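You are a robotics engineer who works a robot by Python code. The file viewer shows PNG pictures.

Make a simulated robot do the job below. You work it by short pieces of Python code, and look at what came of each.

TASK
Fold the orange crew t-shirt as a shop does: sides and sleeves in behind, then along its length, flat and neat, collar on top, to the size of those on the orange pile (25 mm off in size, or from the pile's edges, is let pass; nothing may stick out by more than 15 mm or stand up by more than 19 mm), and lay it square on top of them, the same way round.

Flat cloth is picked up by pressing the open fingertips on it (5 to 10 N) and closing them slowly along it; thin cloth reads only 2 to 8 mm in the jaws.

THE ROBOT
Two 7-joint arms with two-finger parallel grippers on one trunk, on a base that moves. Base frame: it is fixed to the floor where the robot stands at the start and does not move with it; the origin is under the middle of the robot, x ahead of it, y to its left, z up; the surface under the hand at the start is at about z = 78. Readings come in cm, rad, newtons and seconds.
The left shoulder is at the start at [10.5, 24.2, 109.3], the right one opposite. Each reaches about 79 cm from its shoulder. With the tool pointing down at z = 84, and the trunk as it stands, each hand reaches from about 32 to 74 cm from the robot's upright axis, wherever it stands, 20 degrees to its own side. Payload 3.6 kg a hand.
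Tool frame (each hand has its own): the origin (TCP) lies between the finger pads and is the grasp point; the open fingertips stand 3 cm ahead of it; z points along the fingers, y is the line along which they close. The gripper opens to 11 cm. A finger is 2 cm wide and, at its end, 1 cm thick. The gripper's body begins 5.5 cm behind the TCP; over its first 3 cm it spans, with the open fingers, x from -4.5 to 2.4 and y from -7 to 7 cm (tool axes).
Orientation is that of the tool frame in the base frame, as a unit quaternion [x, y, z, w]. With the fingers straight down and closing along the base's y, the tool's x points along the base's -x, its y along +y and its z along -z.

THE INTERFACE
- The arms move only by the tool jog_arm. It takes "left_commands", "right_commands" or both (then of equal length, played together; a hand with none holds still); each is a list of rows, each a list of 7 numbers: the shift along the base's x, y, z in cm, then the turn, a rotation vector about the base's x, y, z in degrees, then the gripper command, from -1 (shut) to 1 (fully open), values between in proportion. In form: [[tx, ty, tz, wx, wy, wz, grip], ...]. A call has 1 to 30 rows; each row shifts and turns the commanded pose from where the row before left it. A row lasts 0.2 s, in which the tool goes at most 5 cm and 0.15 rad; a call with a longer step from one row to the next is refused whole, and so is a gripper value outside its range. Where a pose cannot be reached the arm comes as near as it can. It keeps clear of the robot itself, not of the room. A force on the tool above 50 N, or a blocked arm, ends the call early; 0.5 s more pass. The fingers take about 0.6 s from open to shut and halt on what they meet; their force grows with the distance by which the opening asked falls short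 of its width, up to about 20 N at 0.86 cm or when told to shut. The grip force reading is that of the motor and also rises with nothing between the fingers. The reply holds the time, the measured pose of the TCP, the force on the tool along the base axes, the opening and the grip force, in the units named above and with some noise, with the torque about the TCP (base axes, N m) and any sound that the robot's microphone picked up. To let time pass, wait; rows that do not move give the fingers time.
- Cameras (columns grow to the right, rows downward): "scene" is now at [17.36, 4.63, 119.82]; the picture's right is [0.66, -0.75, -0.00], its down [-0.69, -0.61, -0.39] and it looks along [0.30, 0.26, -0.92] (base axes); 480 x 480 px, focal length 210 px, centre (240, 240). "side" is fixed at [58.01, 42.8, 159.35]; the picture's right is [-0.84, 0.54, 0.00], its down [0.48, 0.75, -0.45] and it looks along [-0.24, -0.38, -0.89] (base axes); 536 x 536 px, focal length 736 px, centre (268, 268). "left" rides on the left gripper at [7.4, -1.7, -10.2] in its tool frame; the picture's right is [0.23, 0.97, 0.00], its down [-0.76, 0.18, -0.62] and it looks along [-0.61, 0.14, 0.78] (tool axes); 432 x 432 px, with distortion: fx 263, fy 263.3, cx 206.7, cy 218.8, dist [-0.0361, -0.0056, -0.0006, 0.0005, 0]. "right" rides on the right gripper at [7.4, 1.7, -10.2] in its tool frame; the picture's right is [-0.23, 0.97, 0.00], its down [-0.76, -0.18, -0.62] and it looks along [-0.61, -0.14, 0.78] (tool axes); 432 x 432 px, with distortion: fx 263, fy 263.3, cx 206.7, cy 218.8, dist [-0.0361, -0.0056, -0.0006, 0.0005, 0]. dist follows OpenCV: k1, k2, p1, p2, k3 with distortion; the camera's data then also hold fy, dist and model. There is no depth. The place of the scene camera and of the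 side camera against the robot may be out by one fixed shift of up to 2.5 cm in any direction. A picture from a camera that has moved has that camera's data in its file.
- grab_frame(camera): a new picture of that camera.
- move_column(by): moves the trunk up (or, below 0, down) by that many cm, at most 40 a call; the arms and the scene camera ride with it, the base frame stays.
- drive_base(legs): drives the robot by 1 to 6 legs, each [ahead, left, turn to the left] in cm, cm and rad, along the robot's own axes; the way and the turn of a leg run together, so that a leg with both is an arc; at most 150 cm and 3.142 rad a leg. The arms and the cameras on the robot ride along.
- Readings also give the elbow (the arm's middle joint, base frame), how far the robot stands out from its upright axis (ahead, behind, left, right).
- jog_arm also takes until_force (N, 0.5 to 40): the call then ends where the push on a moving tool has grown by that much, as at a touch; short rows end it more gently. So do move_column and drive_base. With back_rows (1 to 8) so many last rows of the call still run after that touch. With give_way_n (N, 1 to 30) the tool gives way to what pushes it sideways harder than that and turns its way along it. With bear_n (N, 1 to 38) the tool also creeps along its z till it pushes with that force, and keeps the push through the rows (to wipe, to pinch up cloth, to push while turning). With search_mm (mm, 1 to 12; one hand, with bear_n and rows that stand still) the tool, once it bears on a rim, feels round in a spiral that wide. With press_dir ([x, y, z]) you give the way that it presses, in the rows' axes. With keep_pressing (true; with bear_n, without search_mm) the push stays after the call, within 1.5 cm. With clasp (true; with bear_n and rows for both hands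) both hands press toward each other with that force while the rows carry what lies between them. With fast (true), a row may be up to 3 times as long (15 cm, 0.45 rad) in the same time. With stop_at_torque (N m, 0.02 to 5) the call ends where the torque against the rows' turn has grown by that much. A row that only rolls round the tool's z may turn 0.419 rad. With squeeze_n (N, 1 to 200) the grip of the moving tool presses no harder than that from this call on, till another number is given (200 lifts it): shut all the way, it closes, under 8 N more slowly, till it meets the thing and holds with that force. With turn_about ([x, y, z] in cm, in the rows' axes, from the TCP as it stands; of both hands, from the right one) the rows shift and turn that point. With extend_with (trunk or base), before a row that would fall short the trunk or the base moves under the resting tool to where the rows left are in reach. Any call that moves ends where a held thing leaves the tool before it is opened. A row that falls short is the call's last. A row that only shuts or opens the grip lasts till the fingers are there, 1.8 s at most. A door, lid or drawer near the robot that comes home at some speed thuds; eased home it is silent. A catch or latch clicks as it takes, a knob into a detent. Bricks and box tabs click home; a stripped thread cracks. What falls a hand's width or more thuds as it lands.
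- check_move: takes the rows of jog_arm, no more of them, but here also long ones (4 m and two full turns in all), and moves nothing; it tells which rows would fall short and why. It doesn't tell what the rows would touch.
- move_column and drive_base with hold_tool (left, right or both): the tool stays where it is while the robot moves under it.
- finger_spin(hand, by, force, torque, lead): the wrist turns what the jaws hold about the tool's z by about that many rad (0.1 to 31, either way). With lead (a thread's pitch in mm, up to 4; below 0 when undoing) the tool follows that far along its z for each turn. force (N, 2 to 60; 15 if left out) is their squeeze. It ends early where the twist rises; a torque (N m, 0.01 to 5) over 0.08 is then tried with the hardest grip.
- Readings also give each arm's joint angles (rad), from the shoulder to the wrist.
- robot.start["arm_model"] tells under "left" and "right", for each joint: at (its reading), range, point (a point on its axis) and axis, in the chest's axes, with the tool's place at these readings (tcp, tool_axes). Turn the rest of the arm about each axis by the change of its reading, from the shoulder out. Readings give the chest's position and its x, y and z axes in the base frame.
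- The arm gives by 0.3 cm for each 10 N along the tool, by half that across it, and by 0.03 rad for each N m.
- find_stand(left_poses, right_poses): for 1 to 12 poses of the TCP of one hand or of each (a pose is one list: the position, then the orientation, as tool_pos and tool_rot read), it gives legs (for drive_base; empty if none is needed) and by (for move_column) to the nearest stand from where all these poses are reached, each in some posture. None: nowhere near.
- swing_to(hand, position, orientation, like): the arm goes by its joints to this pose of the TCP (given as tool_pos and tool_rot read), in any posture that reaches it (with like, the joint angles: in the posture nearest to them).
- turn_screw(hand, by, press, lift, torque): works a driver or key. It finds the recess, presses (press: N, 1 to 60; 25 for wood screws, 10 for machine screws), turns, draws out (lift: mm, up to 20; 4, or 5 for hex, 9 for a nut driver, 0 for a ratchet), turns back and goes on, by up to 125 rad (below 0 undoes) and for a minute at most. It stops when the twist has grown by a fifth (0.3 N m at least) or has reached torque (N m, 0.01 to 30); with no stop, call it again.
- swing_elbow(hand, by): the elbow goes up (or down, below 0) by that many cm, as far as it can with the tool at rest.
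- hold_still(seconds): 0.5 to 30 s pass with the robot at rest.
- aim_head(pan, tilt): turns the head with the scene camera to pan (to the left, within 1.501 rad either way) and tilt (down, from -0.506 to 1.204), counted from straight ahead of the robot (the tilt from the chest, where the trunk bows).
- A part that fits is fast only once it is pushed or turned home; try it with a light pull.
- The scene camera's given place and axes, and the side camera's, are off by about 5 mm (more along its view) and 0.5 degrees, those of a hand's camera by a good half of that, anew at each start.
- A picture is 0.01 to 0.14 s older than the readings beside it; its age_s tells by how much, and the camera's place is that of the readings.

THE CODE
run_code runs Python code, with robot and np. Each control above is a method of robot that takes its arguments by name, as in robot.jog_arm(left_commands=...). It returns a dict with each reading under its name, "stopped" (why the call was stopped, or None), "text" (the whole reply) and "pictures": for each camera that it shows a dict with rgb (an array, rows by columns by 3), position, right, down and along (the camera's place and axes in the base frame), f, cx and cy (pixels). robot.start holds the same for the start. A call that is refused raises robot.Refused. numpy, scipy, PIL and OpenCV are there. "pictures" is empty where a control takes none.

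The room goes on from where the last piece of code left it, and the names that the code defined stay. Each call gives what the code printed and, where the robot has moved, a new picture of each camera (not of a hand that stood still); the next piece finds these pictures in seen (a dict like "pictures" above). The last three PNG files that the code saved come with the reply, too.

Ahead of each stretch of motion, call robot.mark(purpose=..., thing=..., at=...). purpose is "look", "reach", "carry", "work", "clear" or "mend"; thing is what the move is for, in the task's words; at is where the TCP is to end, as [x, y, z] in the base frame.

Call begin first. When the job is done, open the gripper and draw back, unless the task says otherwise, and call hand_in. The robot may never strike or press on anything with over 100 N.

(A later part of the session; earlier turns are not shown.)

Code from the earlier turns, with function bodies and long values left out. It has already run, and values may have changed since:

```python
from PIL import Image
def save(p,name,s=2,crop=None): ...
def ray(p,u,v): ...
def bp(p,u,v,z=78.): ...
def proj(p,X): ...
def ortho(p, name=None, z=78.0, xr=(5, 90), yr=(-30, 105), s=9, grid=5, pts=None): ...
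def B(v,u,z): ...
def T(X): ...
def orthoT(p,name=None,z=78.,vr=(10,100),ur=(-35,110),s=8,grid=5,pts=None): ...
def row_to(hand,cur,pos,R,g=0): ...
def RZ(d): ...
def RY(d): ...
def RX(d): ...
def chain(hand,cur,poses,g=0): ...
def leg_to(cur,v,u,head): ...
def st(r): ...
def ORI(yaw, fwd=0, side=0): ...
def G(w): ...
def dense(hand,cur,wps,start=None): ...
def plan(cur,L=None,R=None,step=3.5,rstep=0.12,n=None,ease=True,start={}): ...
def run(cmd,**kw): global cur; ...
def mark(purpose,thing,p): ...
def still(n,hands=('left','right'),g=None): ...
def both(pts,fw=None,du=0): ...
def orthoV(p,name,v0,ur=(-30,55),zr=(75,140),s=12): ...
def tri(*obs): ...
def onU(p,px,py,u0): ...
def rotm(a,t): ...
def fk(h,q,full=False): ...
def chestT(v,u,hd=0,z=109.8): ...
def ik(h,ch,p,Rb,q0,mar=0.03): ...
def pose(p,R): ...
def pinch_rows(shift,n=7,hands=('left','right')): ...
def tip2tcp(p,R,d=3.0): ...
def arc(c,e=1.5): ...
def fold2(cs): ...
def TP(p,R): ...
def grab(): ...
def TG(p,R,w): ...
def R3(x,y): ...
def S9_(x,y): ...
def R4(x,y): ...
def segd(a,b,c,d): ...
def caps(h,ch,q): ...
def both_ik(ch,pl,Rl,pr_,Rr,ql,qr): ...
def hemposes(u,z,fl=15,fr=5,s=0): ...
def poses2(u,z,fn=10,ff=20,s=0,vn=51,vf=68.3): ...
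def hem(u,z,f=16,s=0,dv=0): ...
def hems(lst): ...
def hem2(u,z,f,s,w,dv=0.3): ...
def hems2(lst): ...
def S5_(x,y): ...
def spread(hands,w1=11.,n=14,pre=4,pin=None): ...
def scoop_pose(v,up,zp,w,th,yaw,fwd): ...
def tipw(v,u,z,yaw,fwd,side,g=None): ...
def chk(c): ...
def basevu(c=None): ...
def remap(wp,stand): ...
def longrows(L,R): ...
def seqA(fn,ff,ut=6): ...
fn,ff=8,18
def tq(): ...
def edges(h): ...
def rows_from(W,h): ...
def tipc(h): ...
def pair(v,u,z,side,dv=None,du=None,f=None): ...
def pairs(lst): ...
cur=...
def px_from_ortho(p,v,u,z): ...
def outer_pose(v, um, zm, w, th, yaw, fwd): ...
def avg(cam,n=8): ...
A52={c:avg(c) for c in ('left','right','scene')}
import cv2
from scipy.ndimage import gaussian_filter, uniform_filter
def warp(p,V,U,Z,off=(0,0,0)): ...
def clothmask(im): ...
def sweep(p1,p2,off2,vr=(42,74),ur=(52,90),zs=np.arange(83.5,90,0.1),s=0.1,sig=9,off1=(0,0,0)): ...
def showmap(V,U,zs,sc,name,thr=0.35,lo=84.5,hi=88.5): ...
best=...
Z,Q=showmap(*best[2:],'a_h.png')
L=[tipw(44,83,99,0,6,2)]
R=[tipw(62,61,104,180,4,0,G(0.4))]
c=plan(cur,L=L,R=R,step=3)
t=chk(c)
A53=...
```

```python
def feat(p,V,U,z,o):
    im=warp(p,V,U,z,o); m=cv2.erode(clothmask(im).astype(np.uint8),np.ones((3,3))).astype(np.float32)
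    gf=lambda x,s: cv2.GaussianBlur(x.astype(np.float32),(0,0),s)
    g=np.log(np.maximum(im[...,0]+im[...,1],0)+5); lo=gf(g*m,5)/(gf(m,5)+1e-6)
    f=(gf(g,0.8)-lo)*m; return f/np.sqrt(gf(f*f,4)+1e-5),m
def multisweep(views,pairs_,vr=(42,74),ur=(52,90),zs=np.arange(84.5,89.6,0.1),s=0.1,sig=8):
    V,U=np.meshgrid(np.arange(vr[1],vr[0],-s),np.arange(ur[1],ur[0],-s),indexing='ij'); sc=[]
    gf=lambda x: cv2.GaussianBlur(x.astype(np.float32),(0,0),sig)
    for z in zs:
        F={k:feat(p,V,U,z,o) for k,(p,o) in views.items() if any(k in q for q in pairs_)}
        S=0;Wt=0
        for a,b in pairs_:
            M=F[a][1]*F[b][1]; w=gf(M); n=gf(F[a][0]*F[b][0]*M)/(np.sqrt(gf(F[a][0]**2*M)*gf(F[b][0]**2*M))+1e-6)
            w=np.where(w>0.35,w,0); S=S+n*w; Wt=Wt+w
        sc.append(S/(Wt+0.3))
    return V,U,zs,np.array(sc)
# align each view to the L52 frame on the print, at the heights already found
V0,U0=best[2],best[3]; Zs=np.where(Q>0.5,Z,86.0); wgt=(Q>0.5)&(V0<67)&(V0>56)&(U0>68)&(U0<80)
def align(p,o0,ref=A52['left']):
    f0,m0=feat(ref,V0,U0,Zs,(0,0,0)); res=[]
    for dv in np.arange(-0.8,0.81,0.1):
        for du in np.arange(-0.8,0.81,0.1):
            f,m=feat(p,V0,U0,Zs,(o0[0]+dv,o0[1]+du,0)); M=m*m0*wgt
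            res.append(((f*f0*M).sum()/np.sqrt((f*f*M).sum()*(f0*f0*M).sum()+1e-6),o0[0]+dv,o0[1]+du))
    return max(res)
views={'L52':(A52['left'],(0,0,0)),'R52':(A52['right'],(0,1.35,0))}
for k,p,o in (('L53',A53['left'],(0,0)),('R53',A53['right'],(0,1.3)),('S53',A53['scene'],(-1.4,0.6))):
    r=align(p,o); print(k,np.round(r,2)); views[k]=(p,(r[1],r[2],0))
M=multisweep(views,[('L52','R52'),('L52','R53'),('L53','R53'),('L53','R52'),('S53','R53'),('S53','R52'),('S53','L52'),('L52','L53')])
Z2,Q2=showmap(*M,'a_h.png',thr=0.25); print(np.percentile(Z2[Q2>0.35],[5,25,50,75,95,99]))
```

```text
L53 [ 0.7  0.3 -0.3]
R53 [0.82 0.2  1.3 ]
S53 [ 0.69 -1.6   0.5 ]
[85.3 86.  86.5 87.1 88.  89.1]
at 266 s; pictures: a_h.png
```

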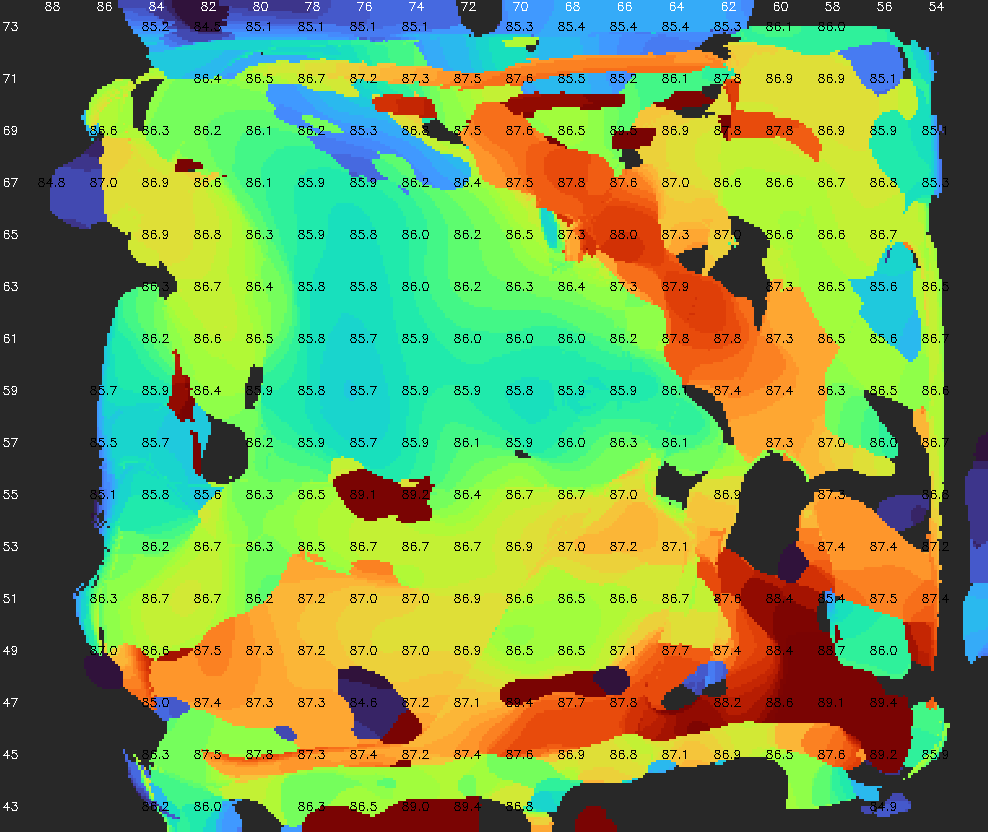

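```python
mark('mend','orange t-shirt: near shoulder, to draw out the ridge',(45.9,83.4,88.8))
L=[outer_pose(46.0,80.9,90,5.6,6,0,fn),outer_pose(46.3,81.1,85.8,5.5,7.5,0,fn)]
c=plan(cur,L=L,step=2.5); t=chk(c); print(t)
if t.startswith('every'):
    run(c); tq()
    run(still(6,('left',)),bear_n=4); tq(); edges('left')
    S54=grab(); save(S54['left'],'a_left.png',2.4); orthoT(S54['left'],'a_l.png',86.0,(40,58),(70,94),40,2)
```

```text
every row is in reach
t 268.5 stopped None base vu [-1.1 56.6] head 39.3 chest [  5.6  62.1 109.7] travel [-21.0, 55.3]
  left [45.91 83.4  89.09] F [-0.  -0.2  0.6] w 5.47 gf 0.1 q [ 1.8  -0.1  -1.61  1.28  1.96 -1.82  1.26] elb [ 19.  97. 109.]
  right [ 61.75  61.04 107.01] F [ 0.   0.4 -0.1] w 0.49 gf 0.0 q [ 2.57  1.01 -2.06  1.67  2.6  -2.08 -1.17] elb [ 50.  35. 121.]
left F [-0.05 -0.19  0.6 ] tq [0.022 0.005 0.01 ]
right F [ 0.    0.41 -0.1 ] tq [-0.061  0.005 -0.02 ]
t 269.8 stopped None base vu [-1.1 56.6] head 39.3 chest [  5.6  62.1 109.7] travel [-21.0, 55.3]
  left [45.96 83.47 88.77] F [-0.2 -0.3  2.4] w 5.51 gf 0.1 q [ 1.8  -0.1  -1.61  1.28  1.95 -1.82  1.26] elb [ 19.  97. 109.]
  right [ 61.75  61.03 106.99] F [-0.1  0.5 -0.2] w 0.49 gf 0.0 q [ 2.57  1.01 -2.06  1.67  2.6  -2.08 -1.17] elb [ 50.  35. 121.]
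left F [-0.17 -0.27  2.4 ] tq [-0.078  0.02  -0.01 ]
right F [-0.07  0.53 -0.2 ] tq [-0.075 -0.012 -0.02 ]
left inner [46.37 86.58 86.17] outer in [46.39 81.11 85.47] outer out [46.4  80.12 85.35] th 7.3
at 270 s; pictures: scene, right, left, side, a_left.png, a_l.png
```

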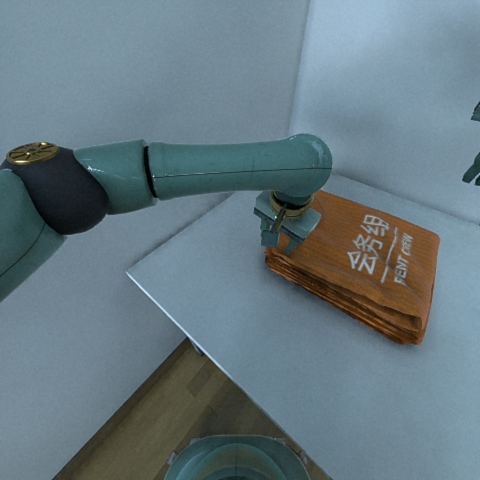

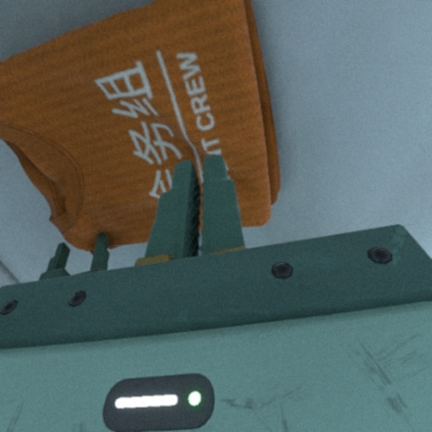

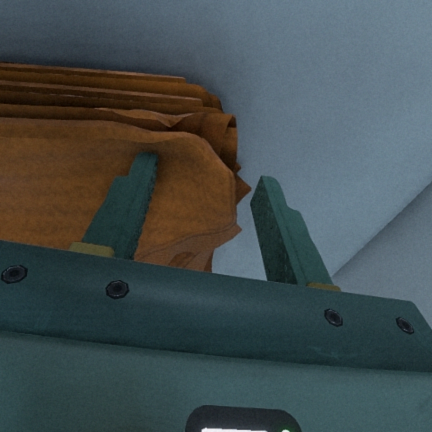

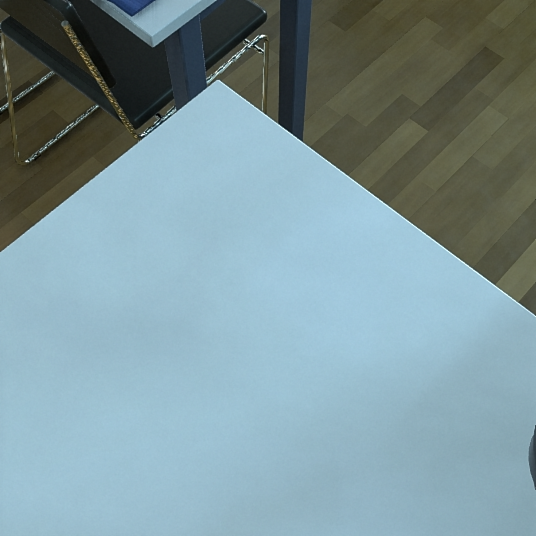

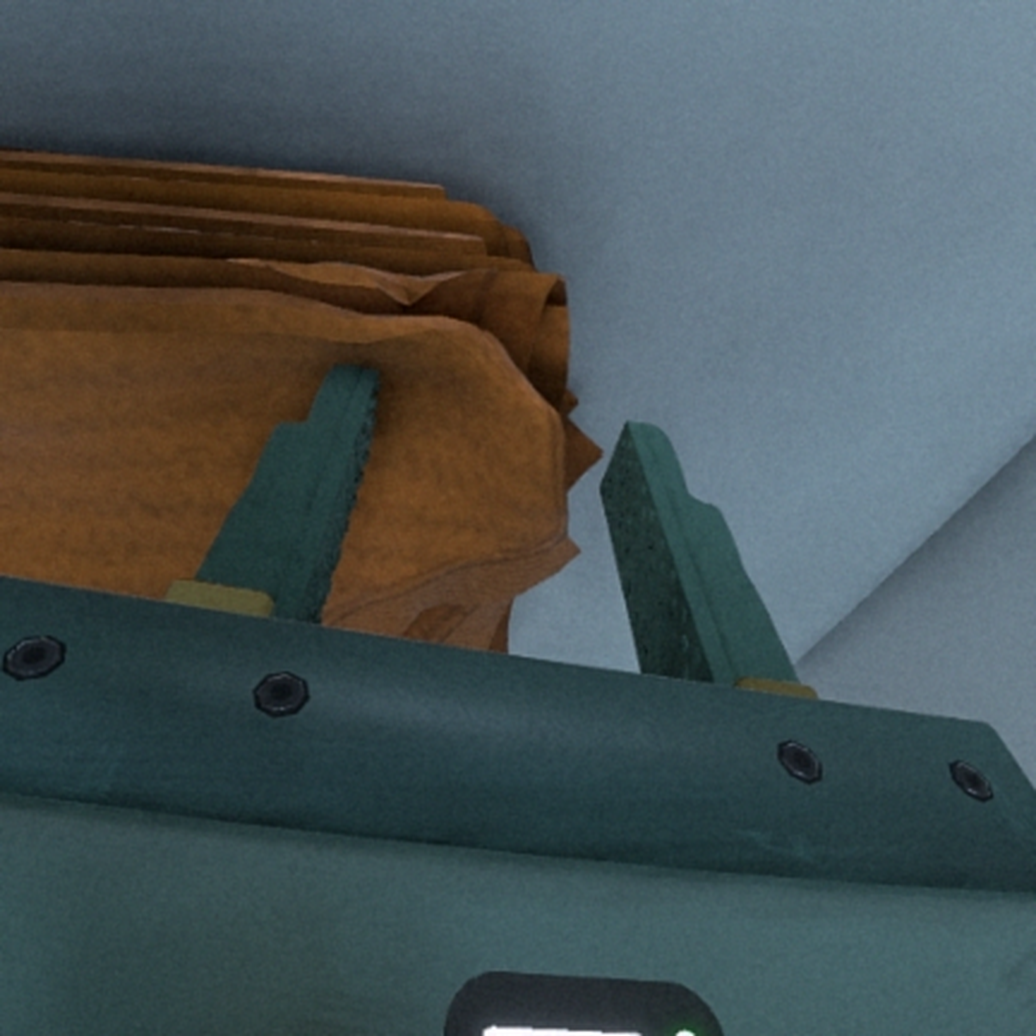

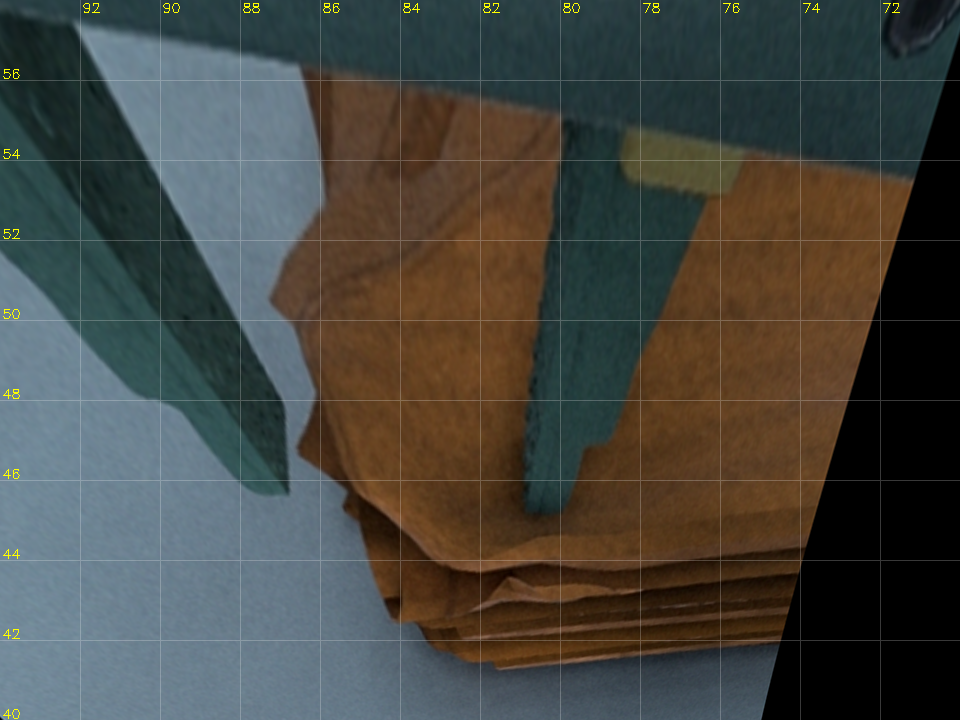

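```python
ws=np.r_[5.5,5.5,np.linspace(5.5,1.2,10)[1:]]; ths=np.r_[7.3,5.3,np.degrees(np.arcsin(0.5/np.maximum(ws[2:],2.1)))]
W=[outer_pose(46.4,81.1,85.4,w,th,0,fn) for w,th in zip(ws,ths)]
c={'left_commands':rows_from(W,'left')+[[0,0,0,0,0,0,G(0.5)],[0,0,0,0,0,0,-1],[0,0,0,0,0,0,-1]]}
t=chk(c); print(t)
if t.startswith('every'):
    run(c,bear_n=3.5,squeeze_n=9); tq(); edges('left')
    S55=grab(); save(S55['left'],'a_left.png',2.4)
```

```text
every row is in reach
t 273.6 stopped None base vu [-1.1 56.6] head 39.3 chest [  5.6  62.1 109.7] travel [-21.0, 55.3]
  left [46.   80.95 88.39] F [ 0.4 -0.   3.8] w 0.46 gf 8.7 q [ 1.83 -0.2  -1.68  1.25  1.94 -1.87  1.36] elb [ 21.  94. 110.]
  right [ 61.75  61.03 107.  ] F [ 0.2  0.5 -0.1] w 0.49 gf 0.1 q [ 2.57  1.01 -2.06  1.67  2.6  -2.08 -1.17] elb [ 50.  35. 121.]
left F [ 0.41 -0.    3.8 ] tq [ 0.007 -0.012  0.01 ]
right F [ 0.22  0.46 -0.1 ] tq [-0.053  0.034 -0.02 ]
left inner [46.42 81.9  85.57] outer in [46.42 81.46 85.45] outer out [46.43 80.49 85.21] th 14.2
at 274 s; pictures: scene, left, side, a_left.png
```

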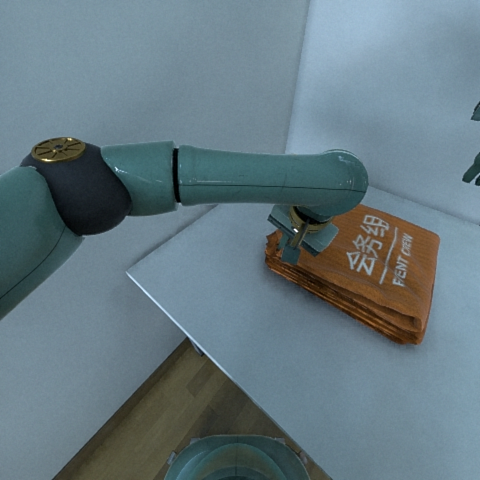

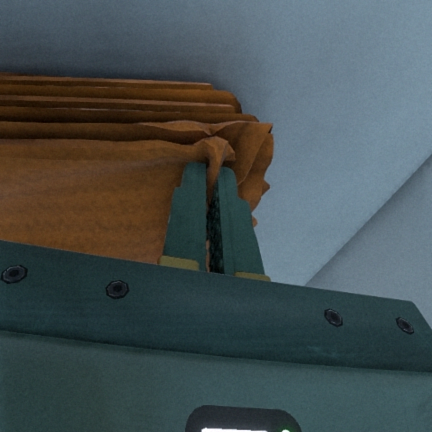

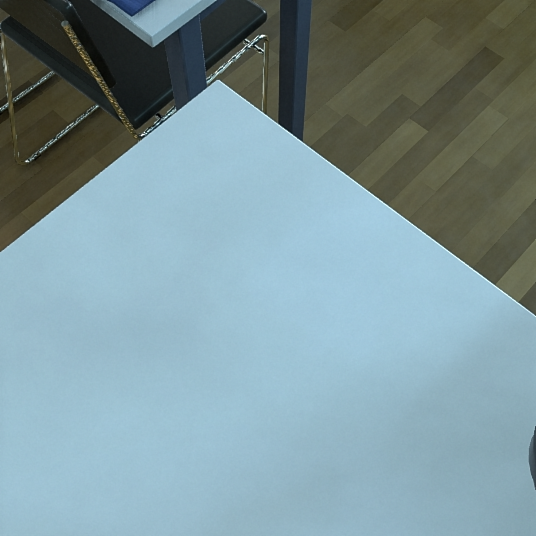

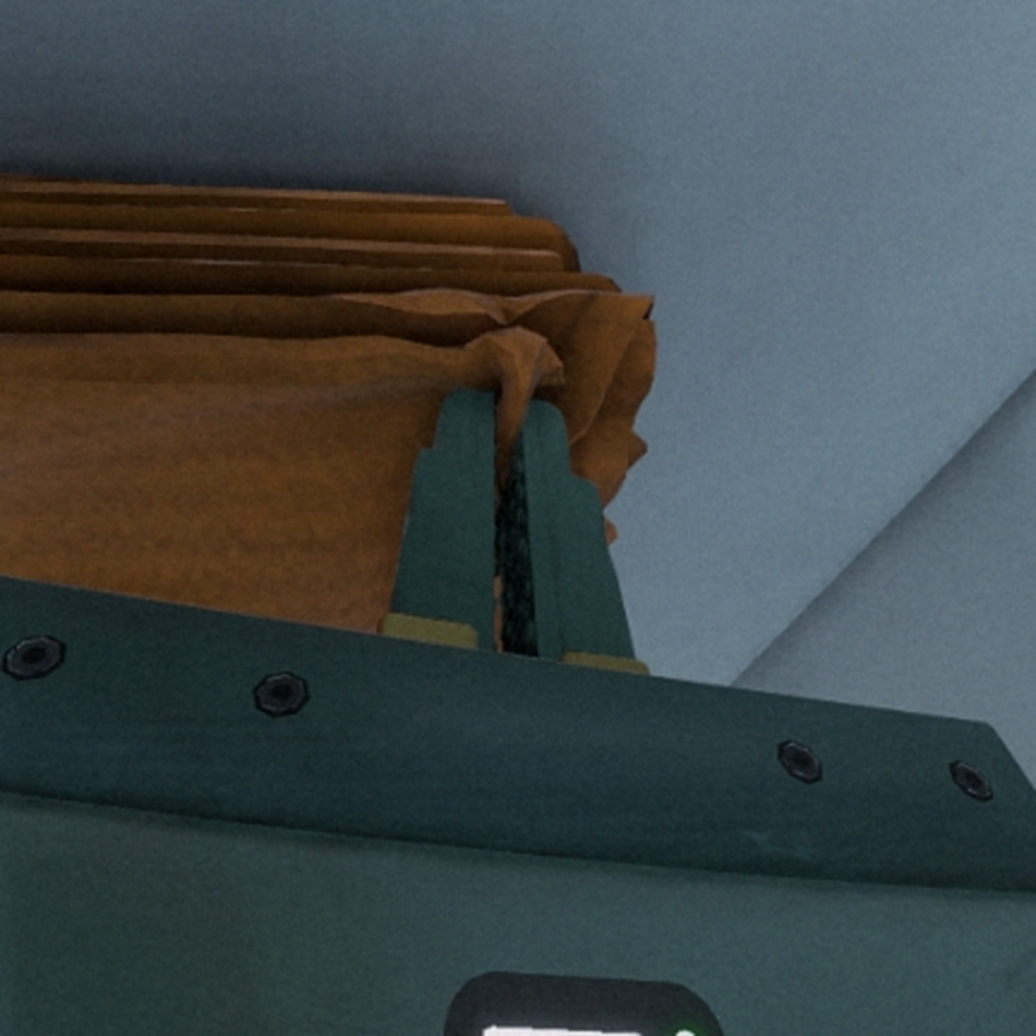

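```python
mark('mend','orange t-shirt: draw the near shoulder up',(45.5,83.4,90))
c=plan(cur,L=[tipw(46.3,82.1,86.7,0,fn,10),tipw(45.9,83.7,87.0,0,fn,5)],n=8); t=chk(c); print(t)
if t.startswith('every'):
    run(c); tq(); edges('left')
    S56=grab(); save(S56['left'],'a_left.png',2.4); save(S56['scene'],'a_s.png',8,crop=(335,205,455,355)); orthoT(S56['right'],'a_r.png',86.3,(38,78),(48,94),22,2)
```

```text
every row is in reach
t 275.6 stopped None base vu [-1.1 56.6] head 39.3 chest [  5.6  62.1 109.7] travel [-21.0, 55.3]
  left [45.5  83.49 89.83] F [ 0.4 -0.7  0.1] w 0.46 gf 9.1 q [ 1.81 -0.07 -1.58  1.31  1.98 -1.82  1.25] elb [ 19.  98. 109.]
  right [ 61.76  61.03 106.99] F [-0.1  0.2 -0.2] w 0.49 gf 0.0 q [ 2.57  1.01 -2.06  1.67  2.6  -2.08 -1.17] elb [ 50.  35. 121.]
left F [ 0.43 -0.73  0.1 ] tq [-0.005 -0.019  0.   ]
right F [-0.14  0.24 -0.2 ] tq [-0.027 -0.024 -0.02 ]
left inner [45.92 83.98 86.89] outer in [45.92 83.53 86.85] outer out [45.92 82.53 86.76] th 5.1
at 276 s; pictures: scene, left, side, a_left.png, a_s.png, a_r.png
```

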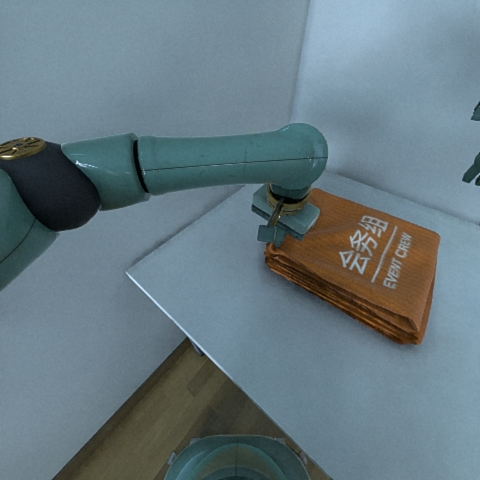

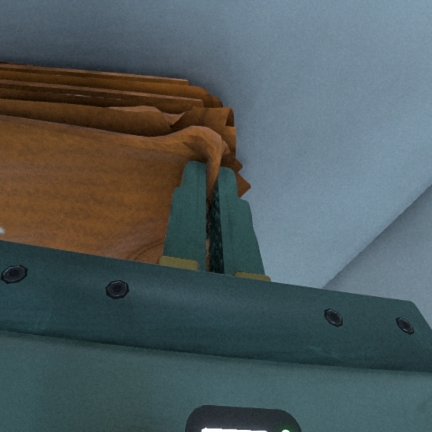

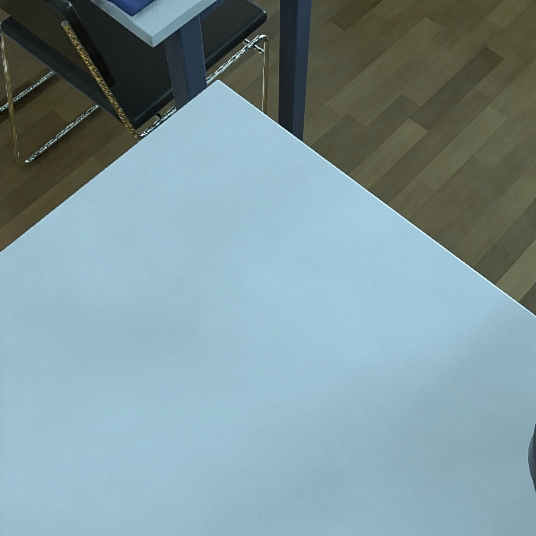

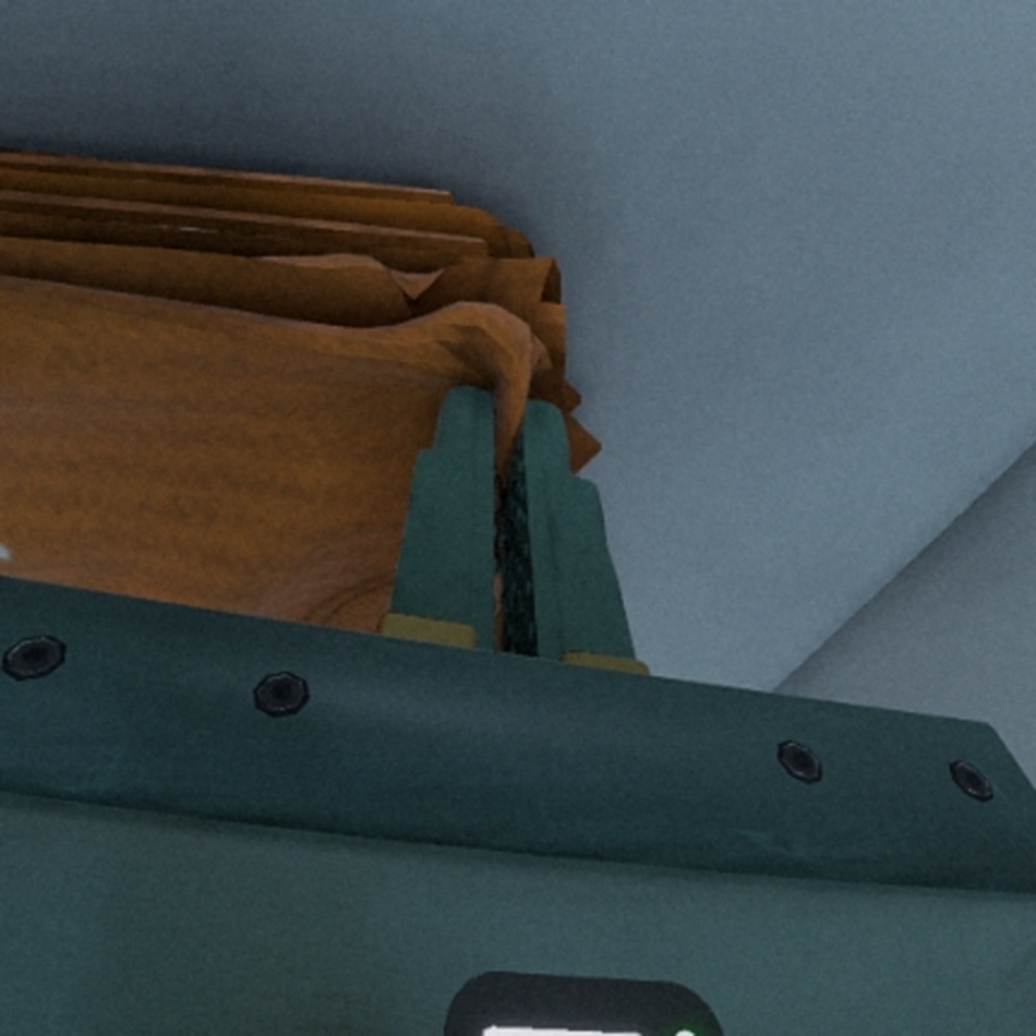

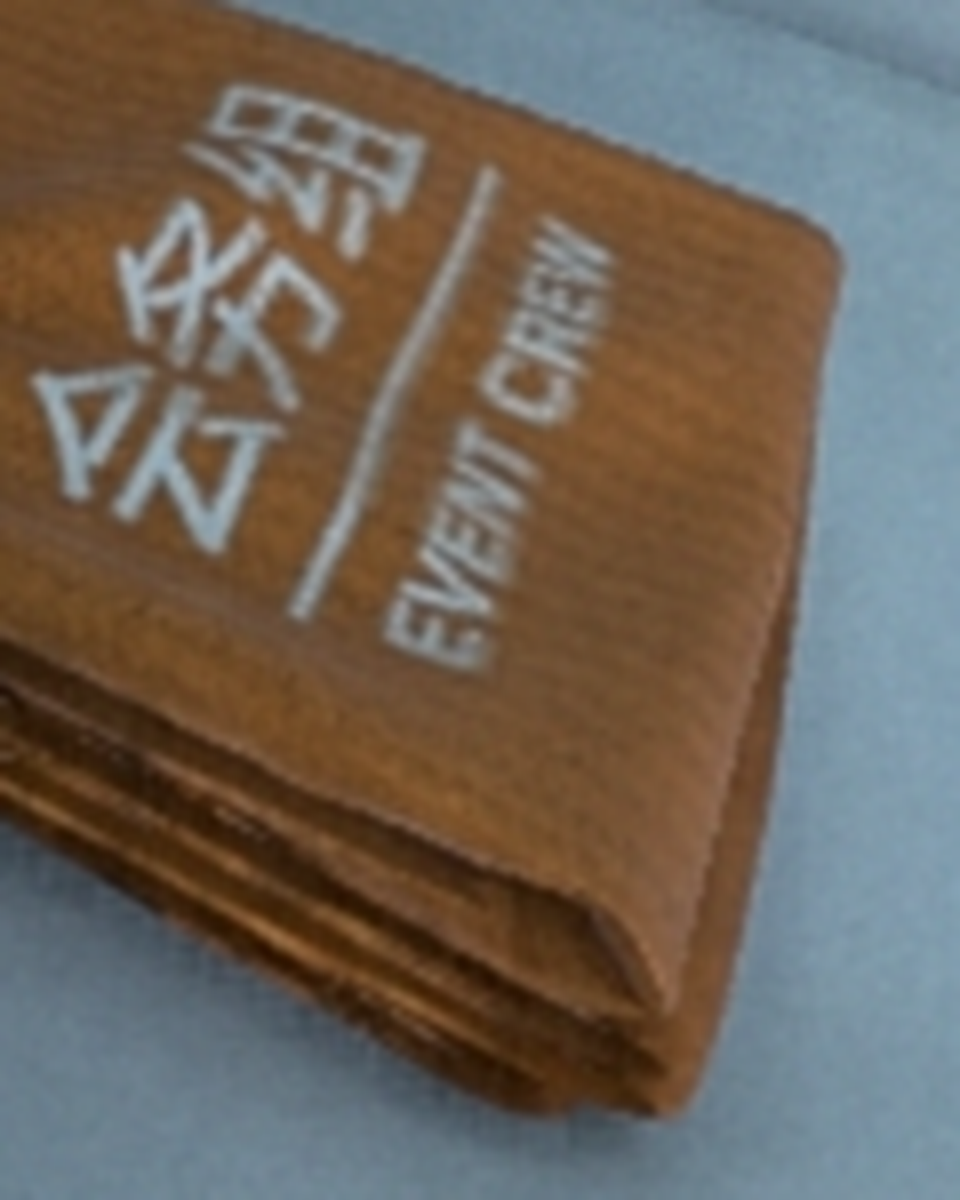

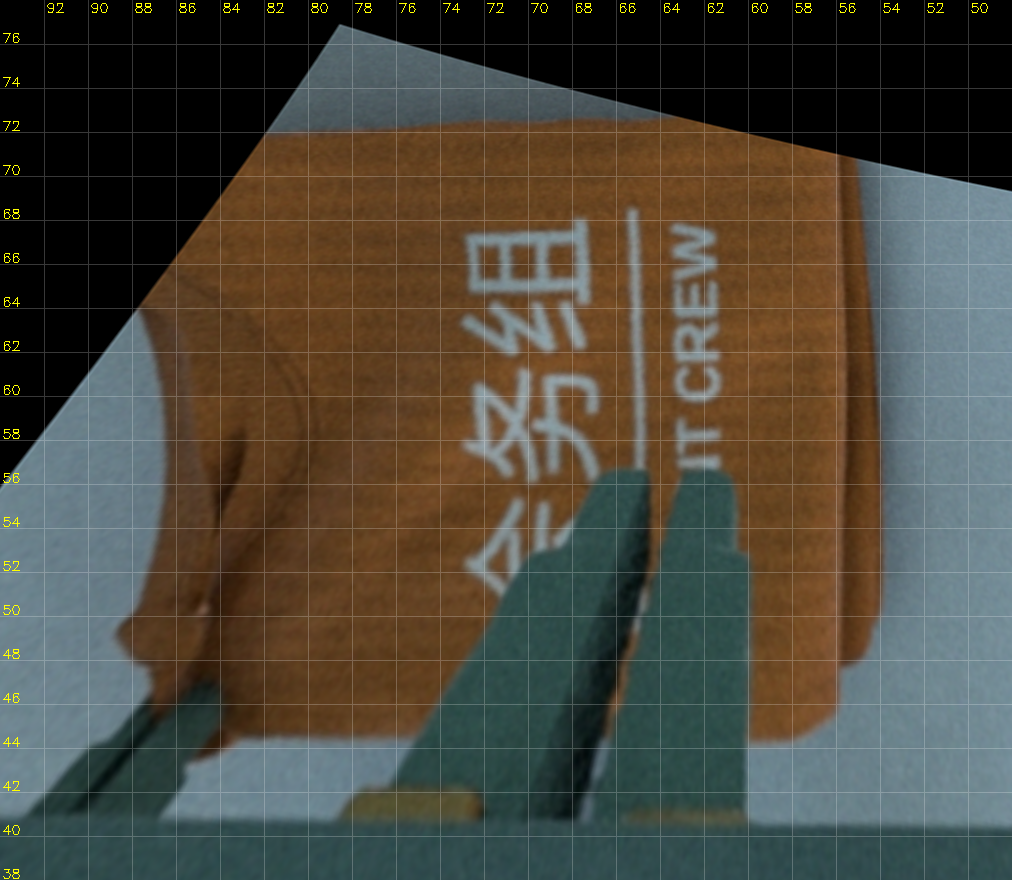

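```python
mark('work','orange t-shirt: press the near fold corner flat',(46.6,58.3,88.6))
R=[tipw(50,58.6,94,180,2,0),tipw(46.7,58.3,88.6,180,0,0),tipw(46.7,58.3,86.6,180,0,0)]
c=plan(cur,R=R,step=2.6); t=chk(c); print(t)
if t.startswith('every'):
    run(c); tq()
    run(still(8,('right',)),bear_n=6); tq(); edges('right')
    S57=grab(); save(S57['right'],'a_right.png',2.4); save(S57['scene'],'a_s.png',8,crop=(335,205,455,355))
```

```text
every row is in reach
t 278.9 stopped None base vu [-1.1 56.6] head 39.3 chest [  5.6  62.  109.8] travel [-21.0, 55.3]
  left [45.42 83.53 89.85] F [ 0.3 -0.9  0.1] w 0.46 gf 8.7 q [ 1.8  -0.06 -1.58  1.32  1.97 -1.81  1.25] elb [ 18.  98. 109.]
  right [46.71 58.29 89.6 ] F [-0.3  0.4  0.1] w 0.42 gf 0.1 q [ 2.31  1.24 -2.15  2.38  2.1  -1.66 -0.86] elb [ 50.  30. 114.]
left F [ 0.29 -0.9   0.1 ] tq [ 0.034 -0.029  0.   ]
right F [-0.31  0.39  0.1 ] tq [-0.07  -0.034 -0.01 ]
t 280.8 stopped None base vu [-1.1 56.6] head 39.3 chest [  5.6  62.1 109.8] travel [-21.0, 55.3]
  left [45.42 83.53 89.86] F [ 0.5 -0.9  0.2] w 0.46 gf 9.0 q [ 1.8  -0.06 -1.58  1.32  1.97 -1.81  1.25] elb [ 18.  98. 109.]
  right [46.63 58.32 88.4 ] F [0.3 0.4 1.8] w 0.42 gf 0.0 q [ 2.27  1.23 -2.16  2.38  2.05 -1.63 -0.86] elb [ 50.  30. 114.]
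left F [ 0.51 -0.85  0.2 ] tq [ 0.019 -0.005  0.01 ]
right F [0.32 0.44 1.8 ] tq [-0.044 -0.01   0.   ]
right inner [46.63 58.52 85.4 ] outer in [46.63 58.1  85.4 ] outer out [46.63 57.1  85.4 ] th -0.2
at 281 s; pictures: scene, right, side, a_right.png, a_s.png
```

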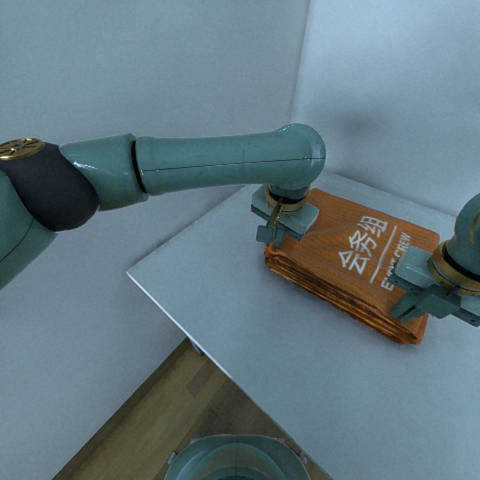

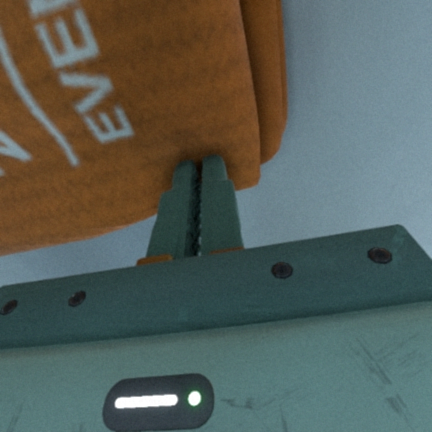

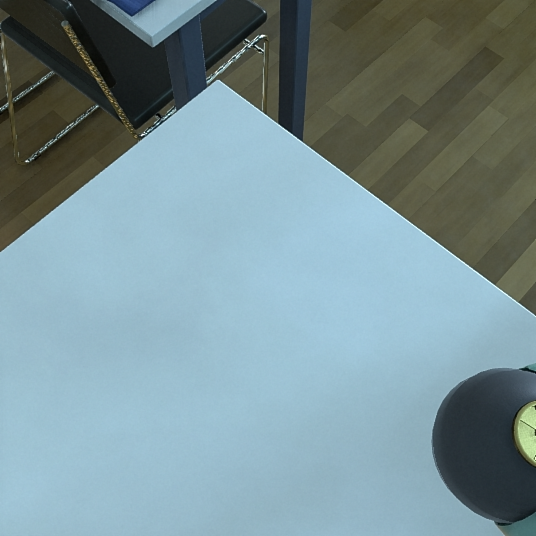

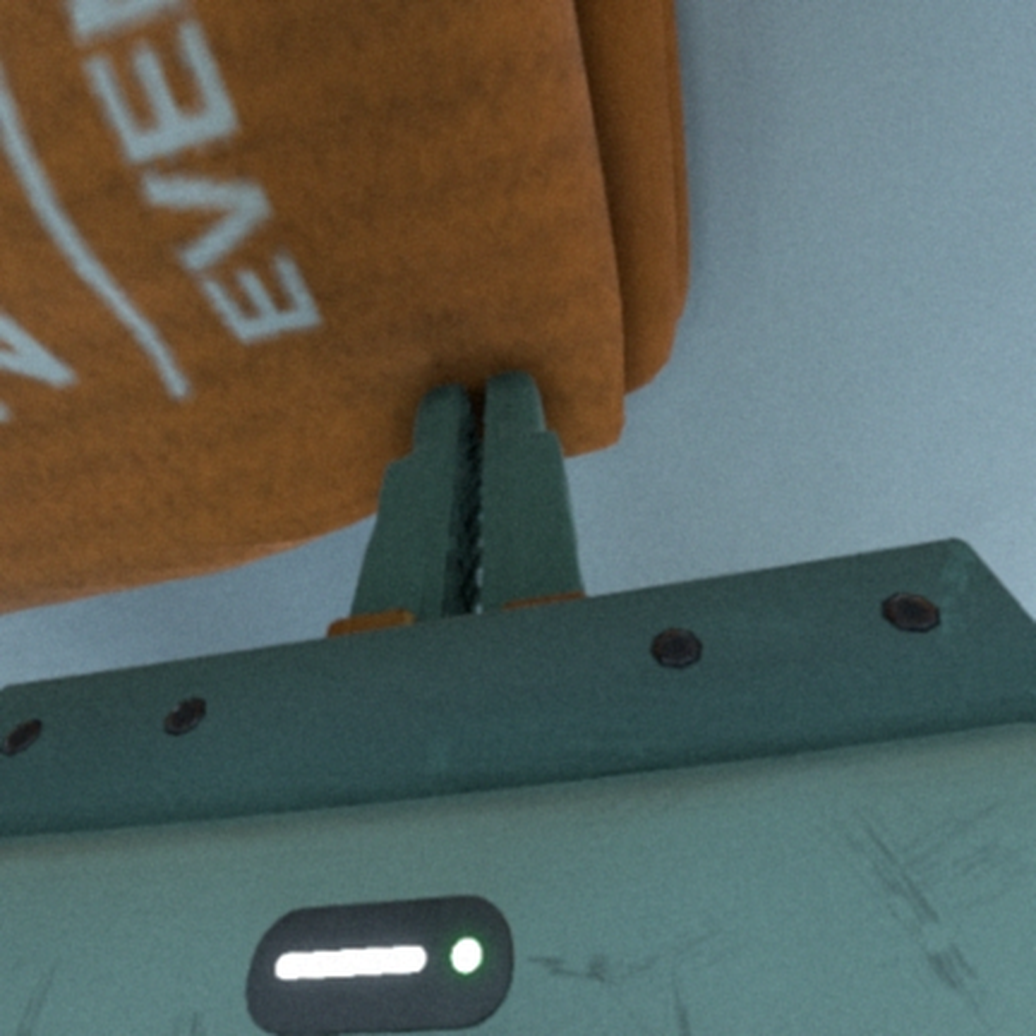

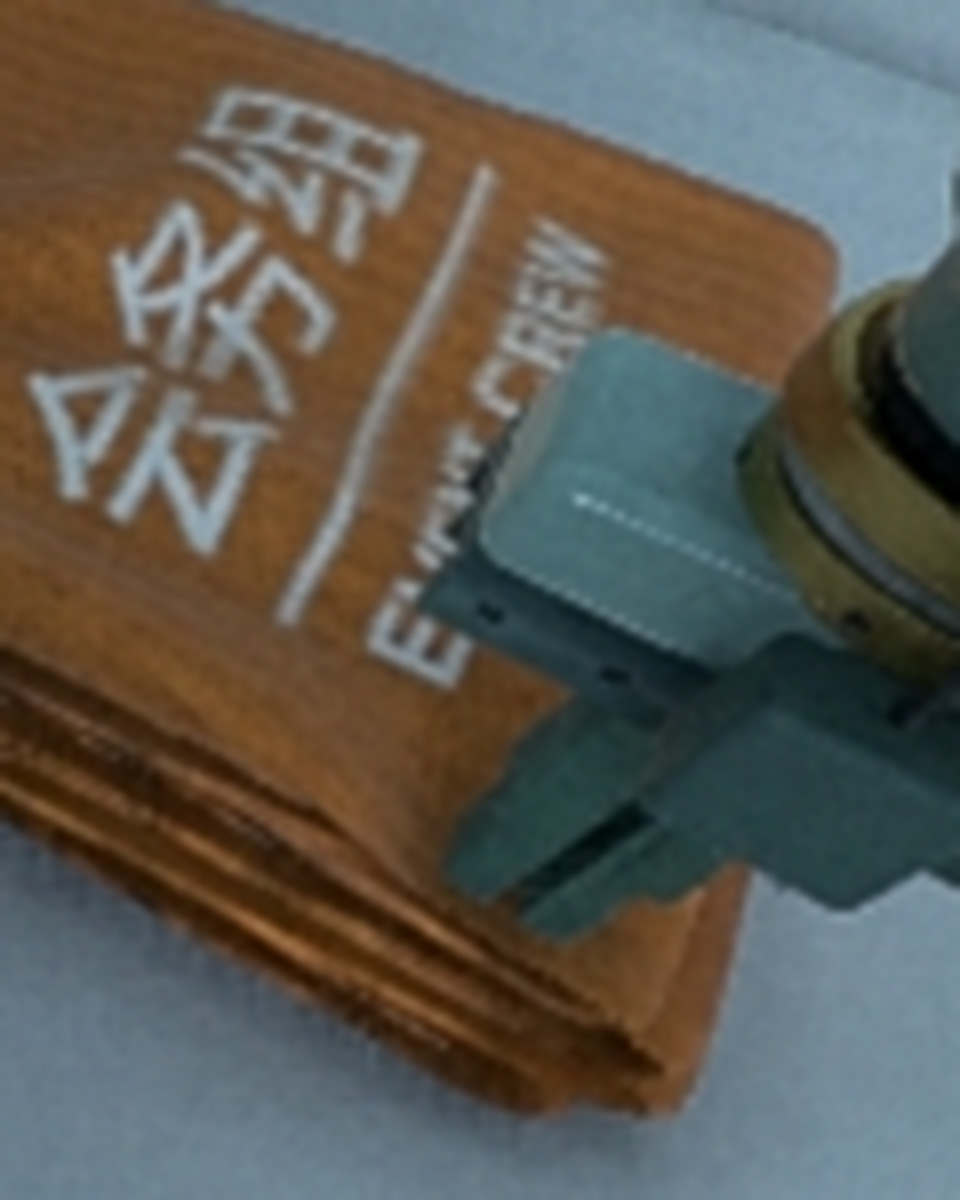

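```python
run(still(4,('right',)),bear_n=7); tq(); edges('right')
mark('clear','orange t-shirt: near fold corner',(50,59,97))
c=plan(cur,R=[tipw(46.8,58.3,88.5,180,0,0),tipw(50,59,94,180,2,0)],step=2.4); t=chk(c); print(t)
if t.startswith('every'):
    run(c); tq()
    S58=grab(); save(S58['right'],'a_right.png',2.4); save(S58['scene'],'a_s.png',8,crop=(335,205,455,355))
```

```text
t 281.8 stopped None base vu [-1.1 56.6] head 39.3 chest [  5.6  62.1 109.8] travel [-21.0, 55.3]
  left [45.4  83.53 89.87] F [ 0.4 -0.7 -0.1] w 0.46 gf 8.9 q [ 1.8  -0.06 -1.58  1.32  1.97 -1.81  1.25] elb [ 18.  98. 109.]
  right [46.61 58.34 88.15] F [0.2 1.1 5.8] w 0.42 gf 0.1 q [ 2.26  1.23 -2.16  2.38  2.04 -1.62 -0.86] elb [ 50.  30. 113.]
left F [ 0.43 -0.73 -0.1 ] tq [ 0.005 -0.022  0.01 ]
right F [0.17 1.09 5.8 ] tq [-0.075 -0.053  0.   ]
right inner [46.62 58.54 85.15] outer in [46.62 58.12 85.15] outer out [46.62 57.12 85.15] th -0.1
every row is in reach
t 284.0 stopped None base vu [-1.1 56.6] head 39.3 chest [  5.6  62.1 109.8] travel [-21.1, 55.2]
  left [45.42 83.53 89.86] F [ 0.2 -0.7 -0.1] w 0.46 gf 9.2 q [ 1.8  -0.06 -1.58  1.32  1.97 -1.81  1.25] elb [ 18.  98. 109.]
  right [49.94 58.97 96.9 ] F [-0.2  0.4 -0.3] w 0.42 gf 0.1 q [ 2.46  1.22 -2.06  2.25  2.38 -1.87 -0.88] elb [ 49.  30. 116.]
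left F [ 0.24 -0.68 -0.1 ] tq [ 0.012 -0.034  0.   ]
right F [-0.22  0.36 -0.3 ] tq [-0.046 -0.019 -0.01 ]
at 284 s; pictures: scene, right, side, a_right.png, a_s.png
```

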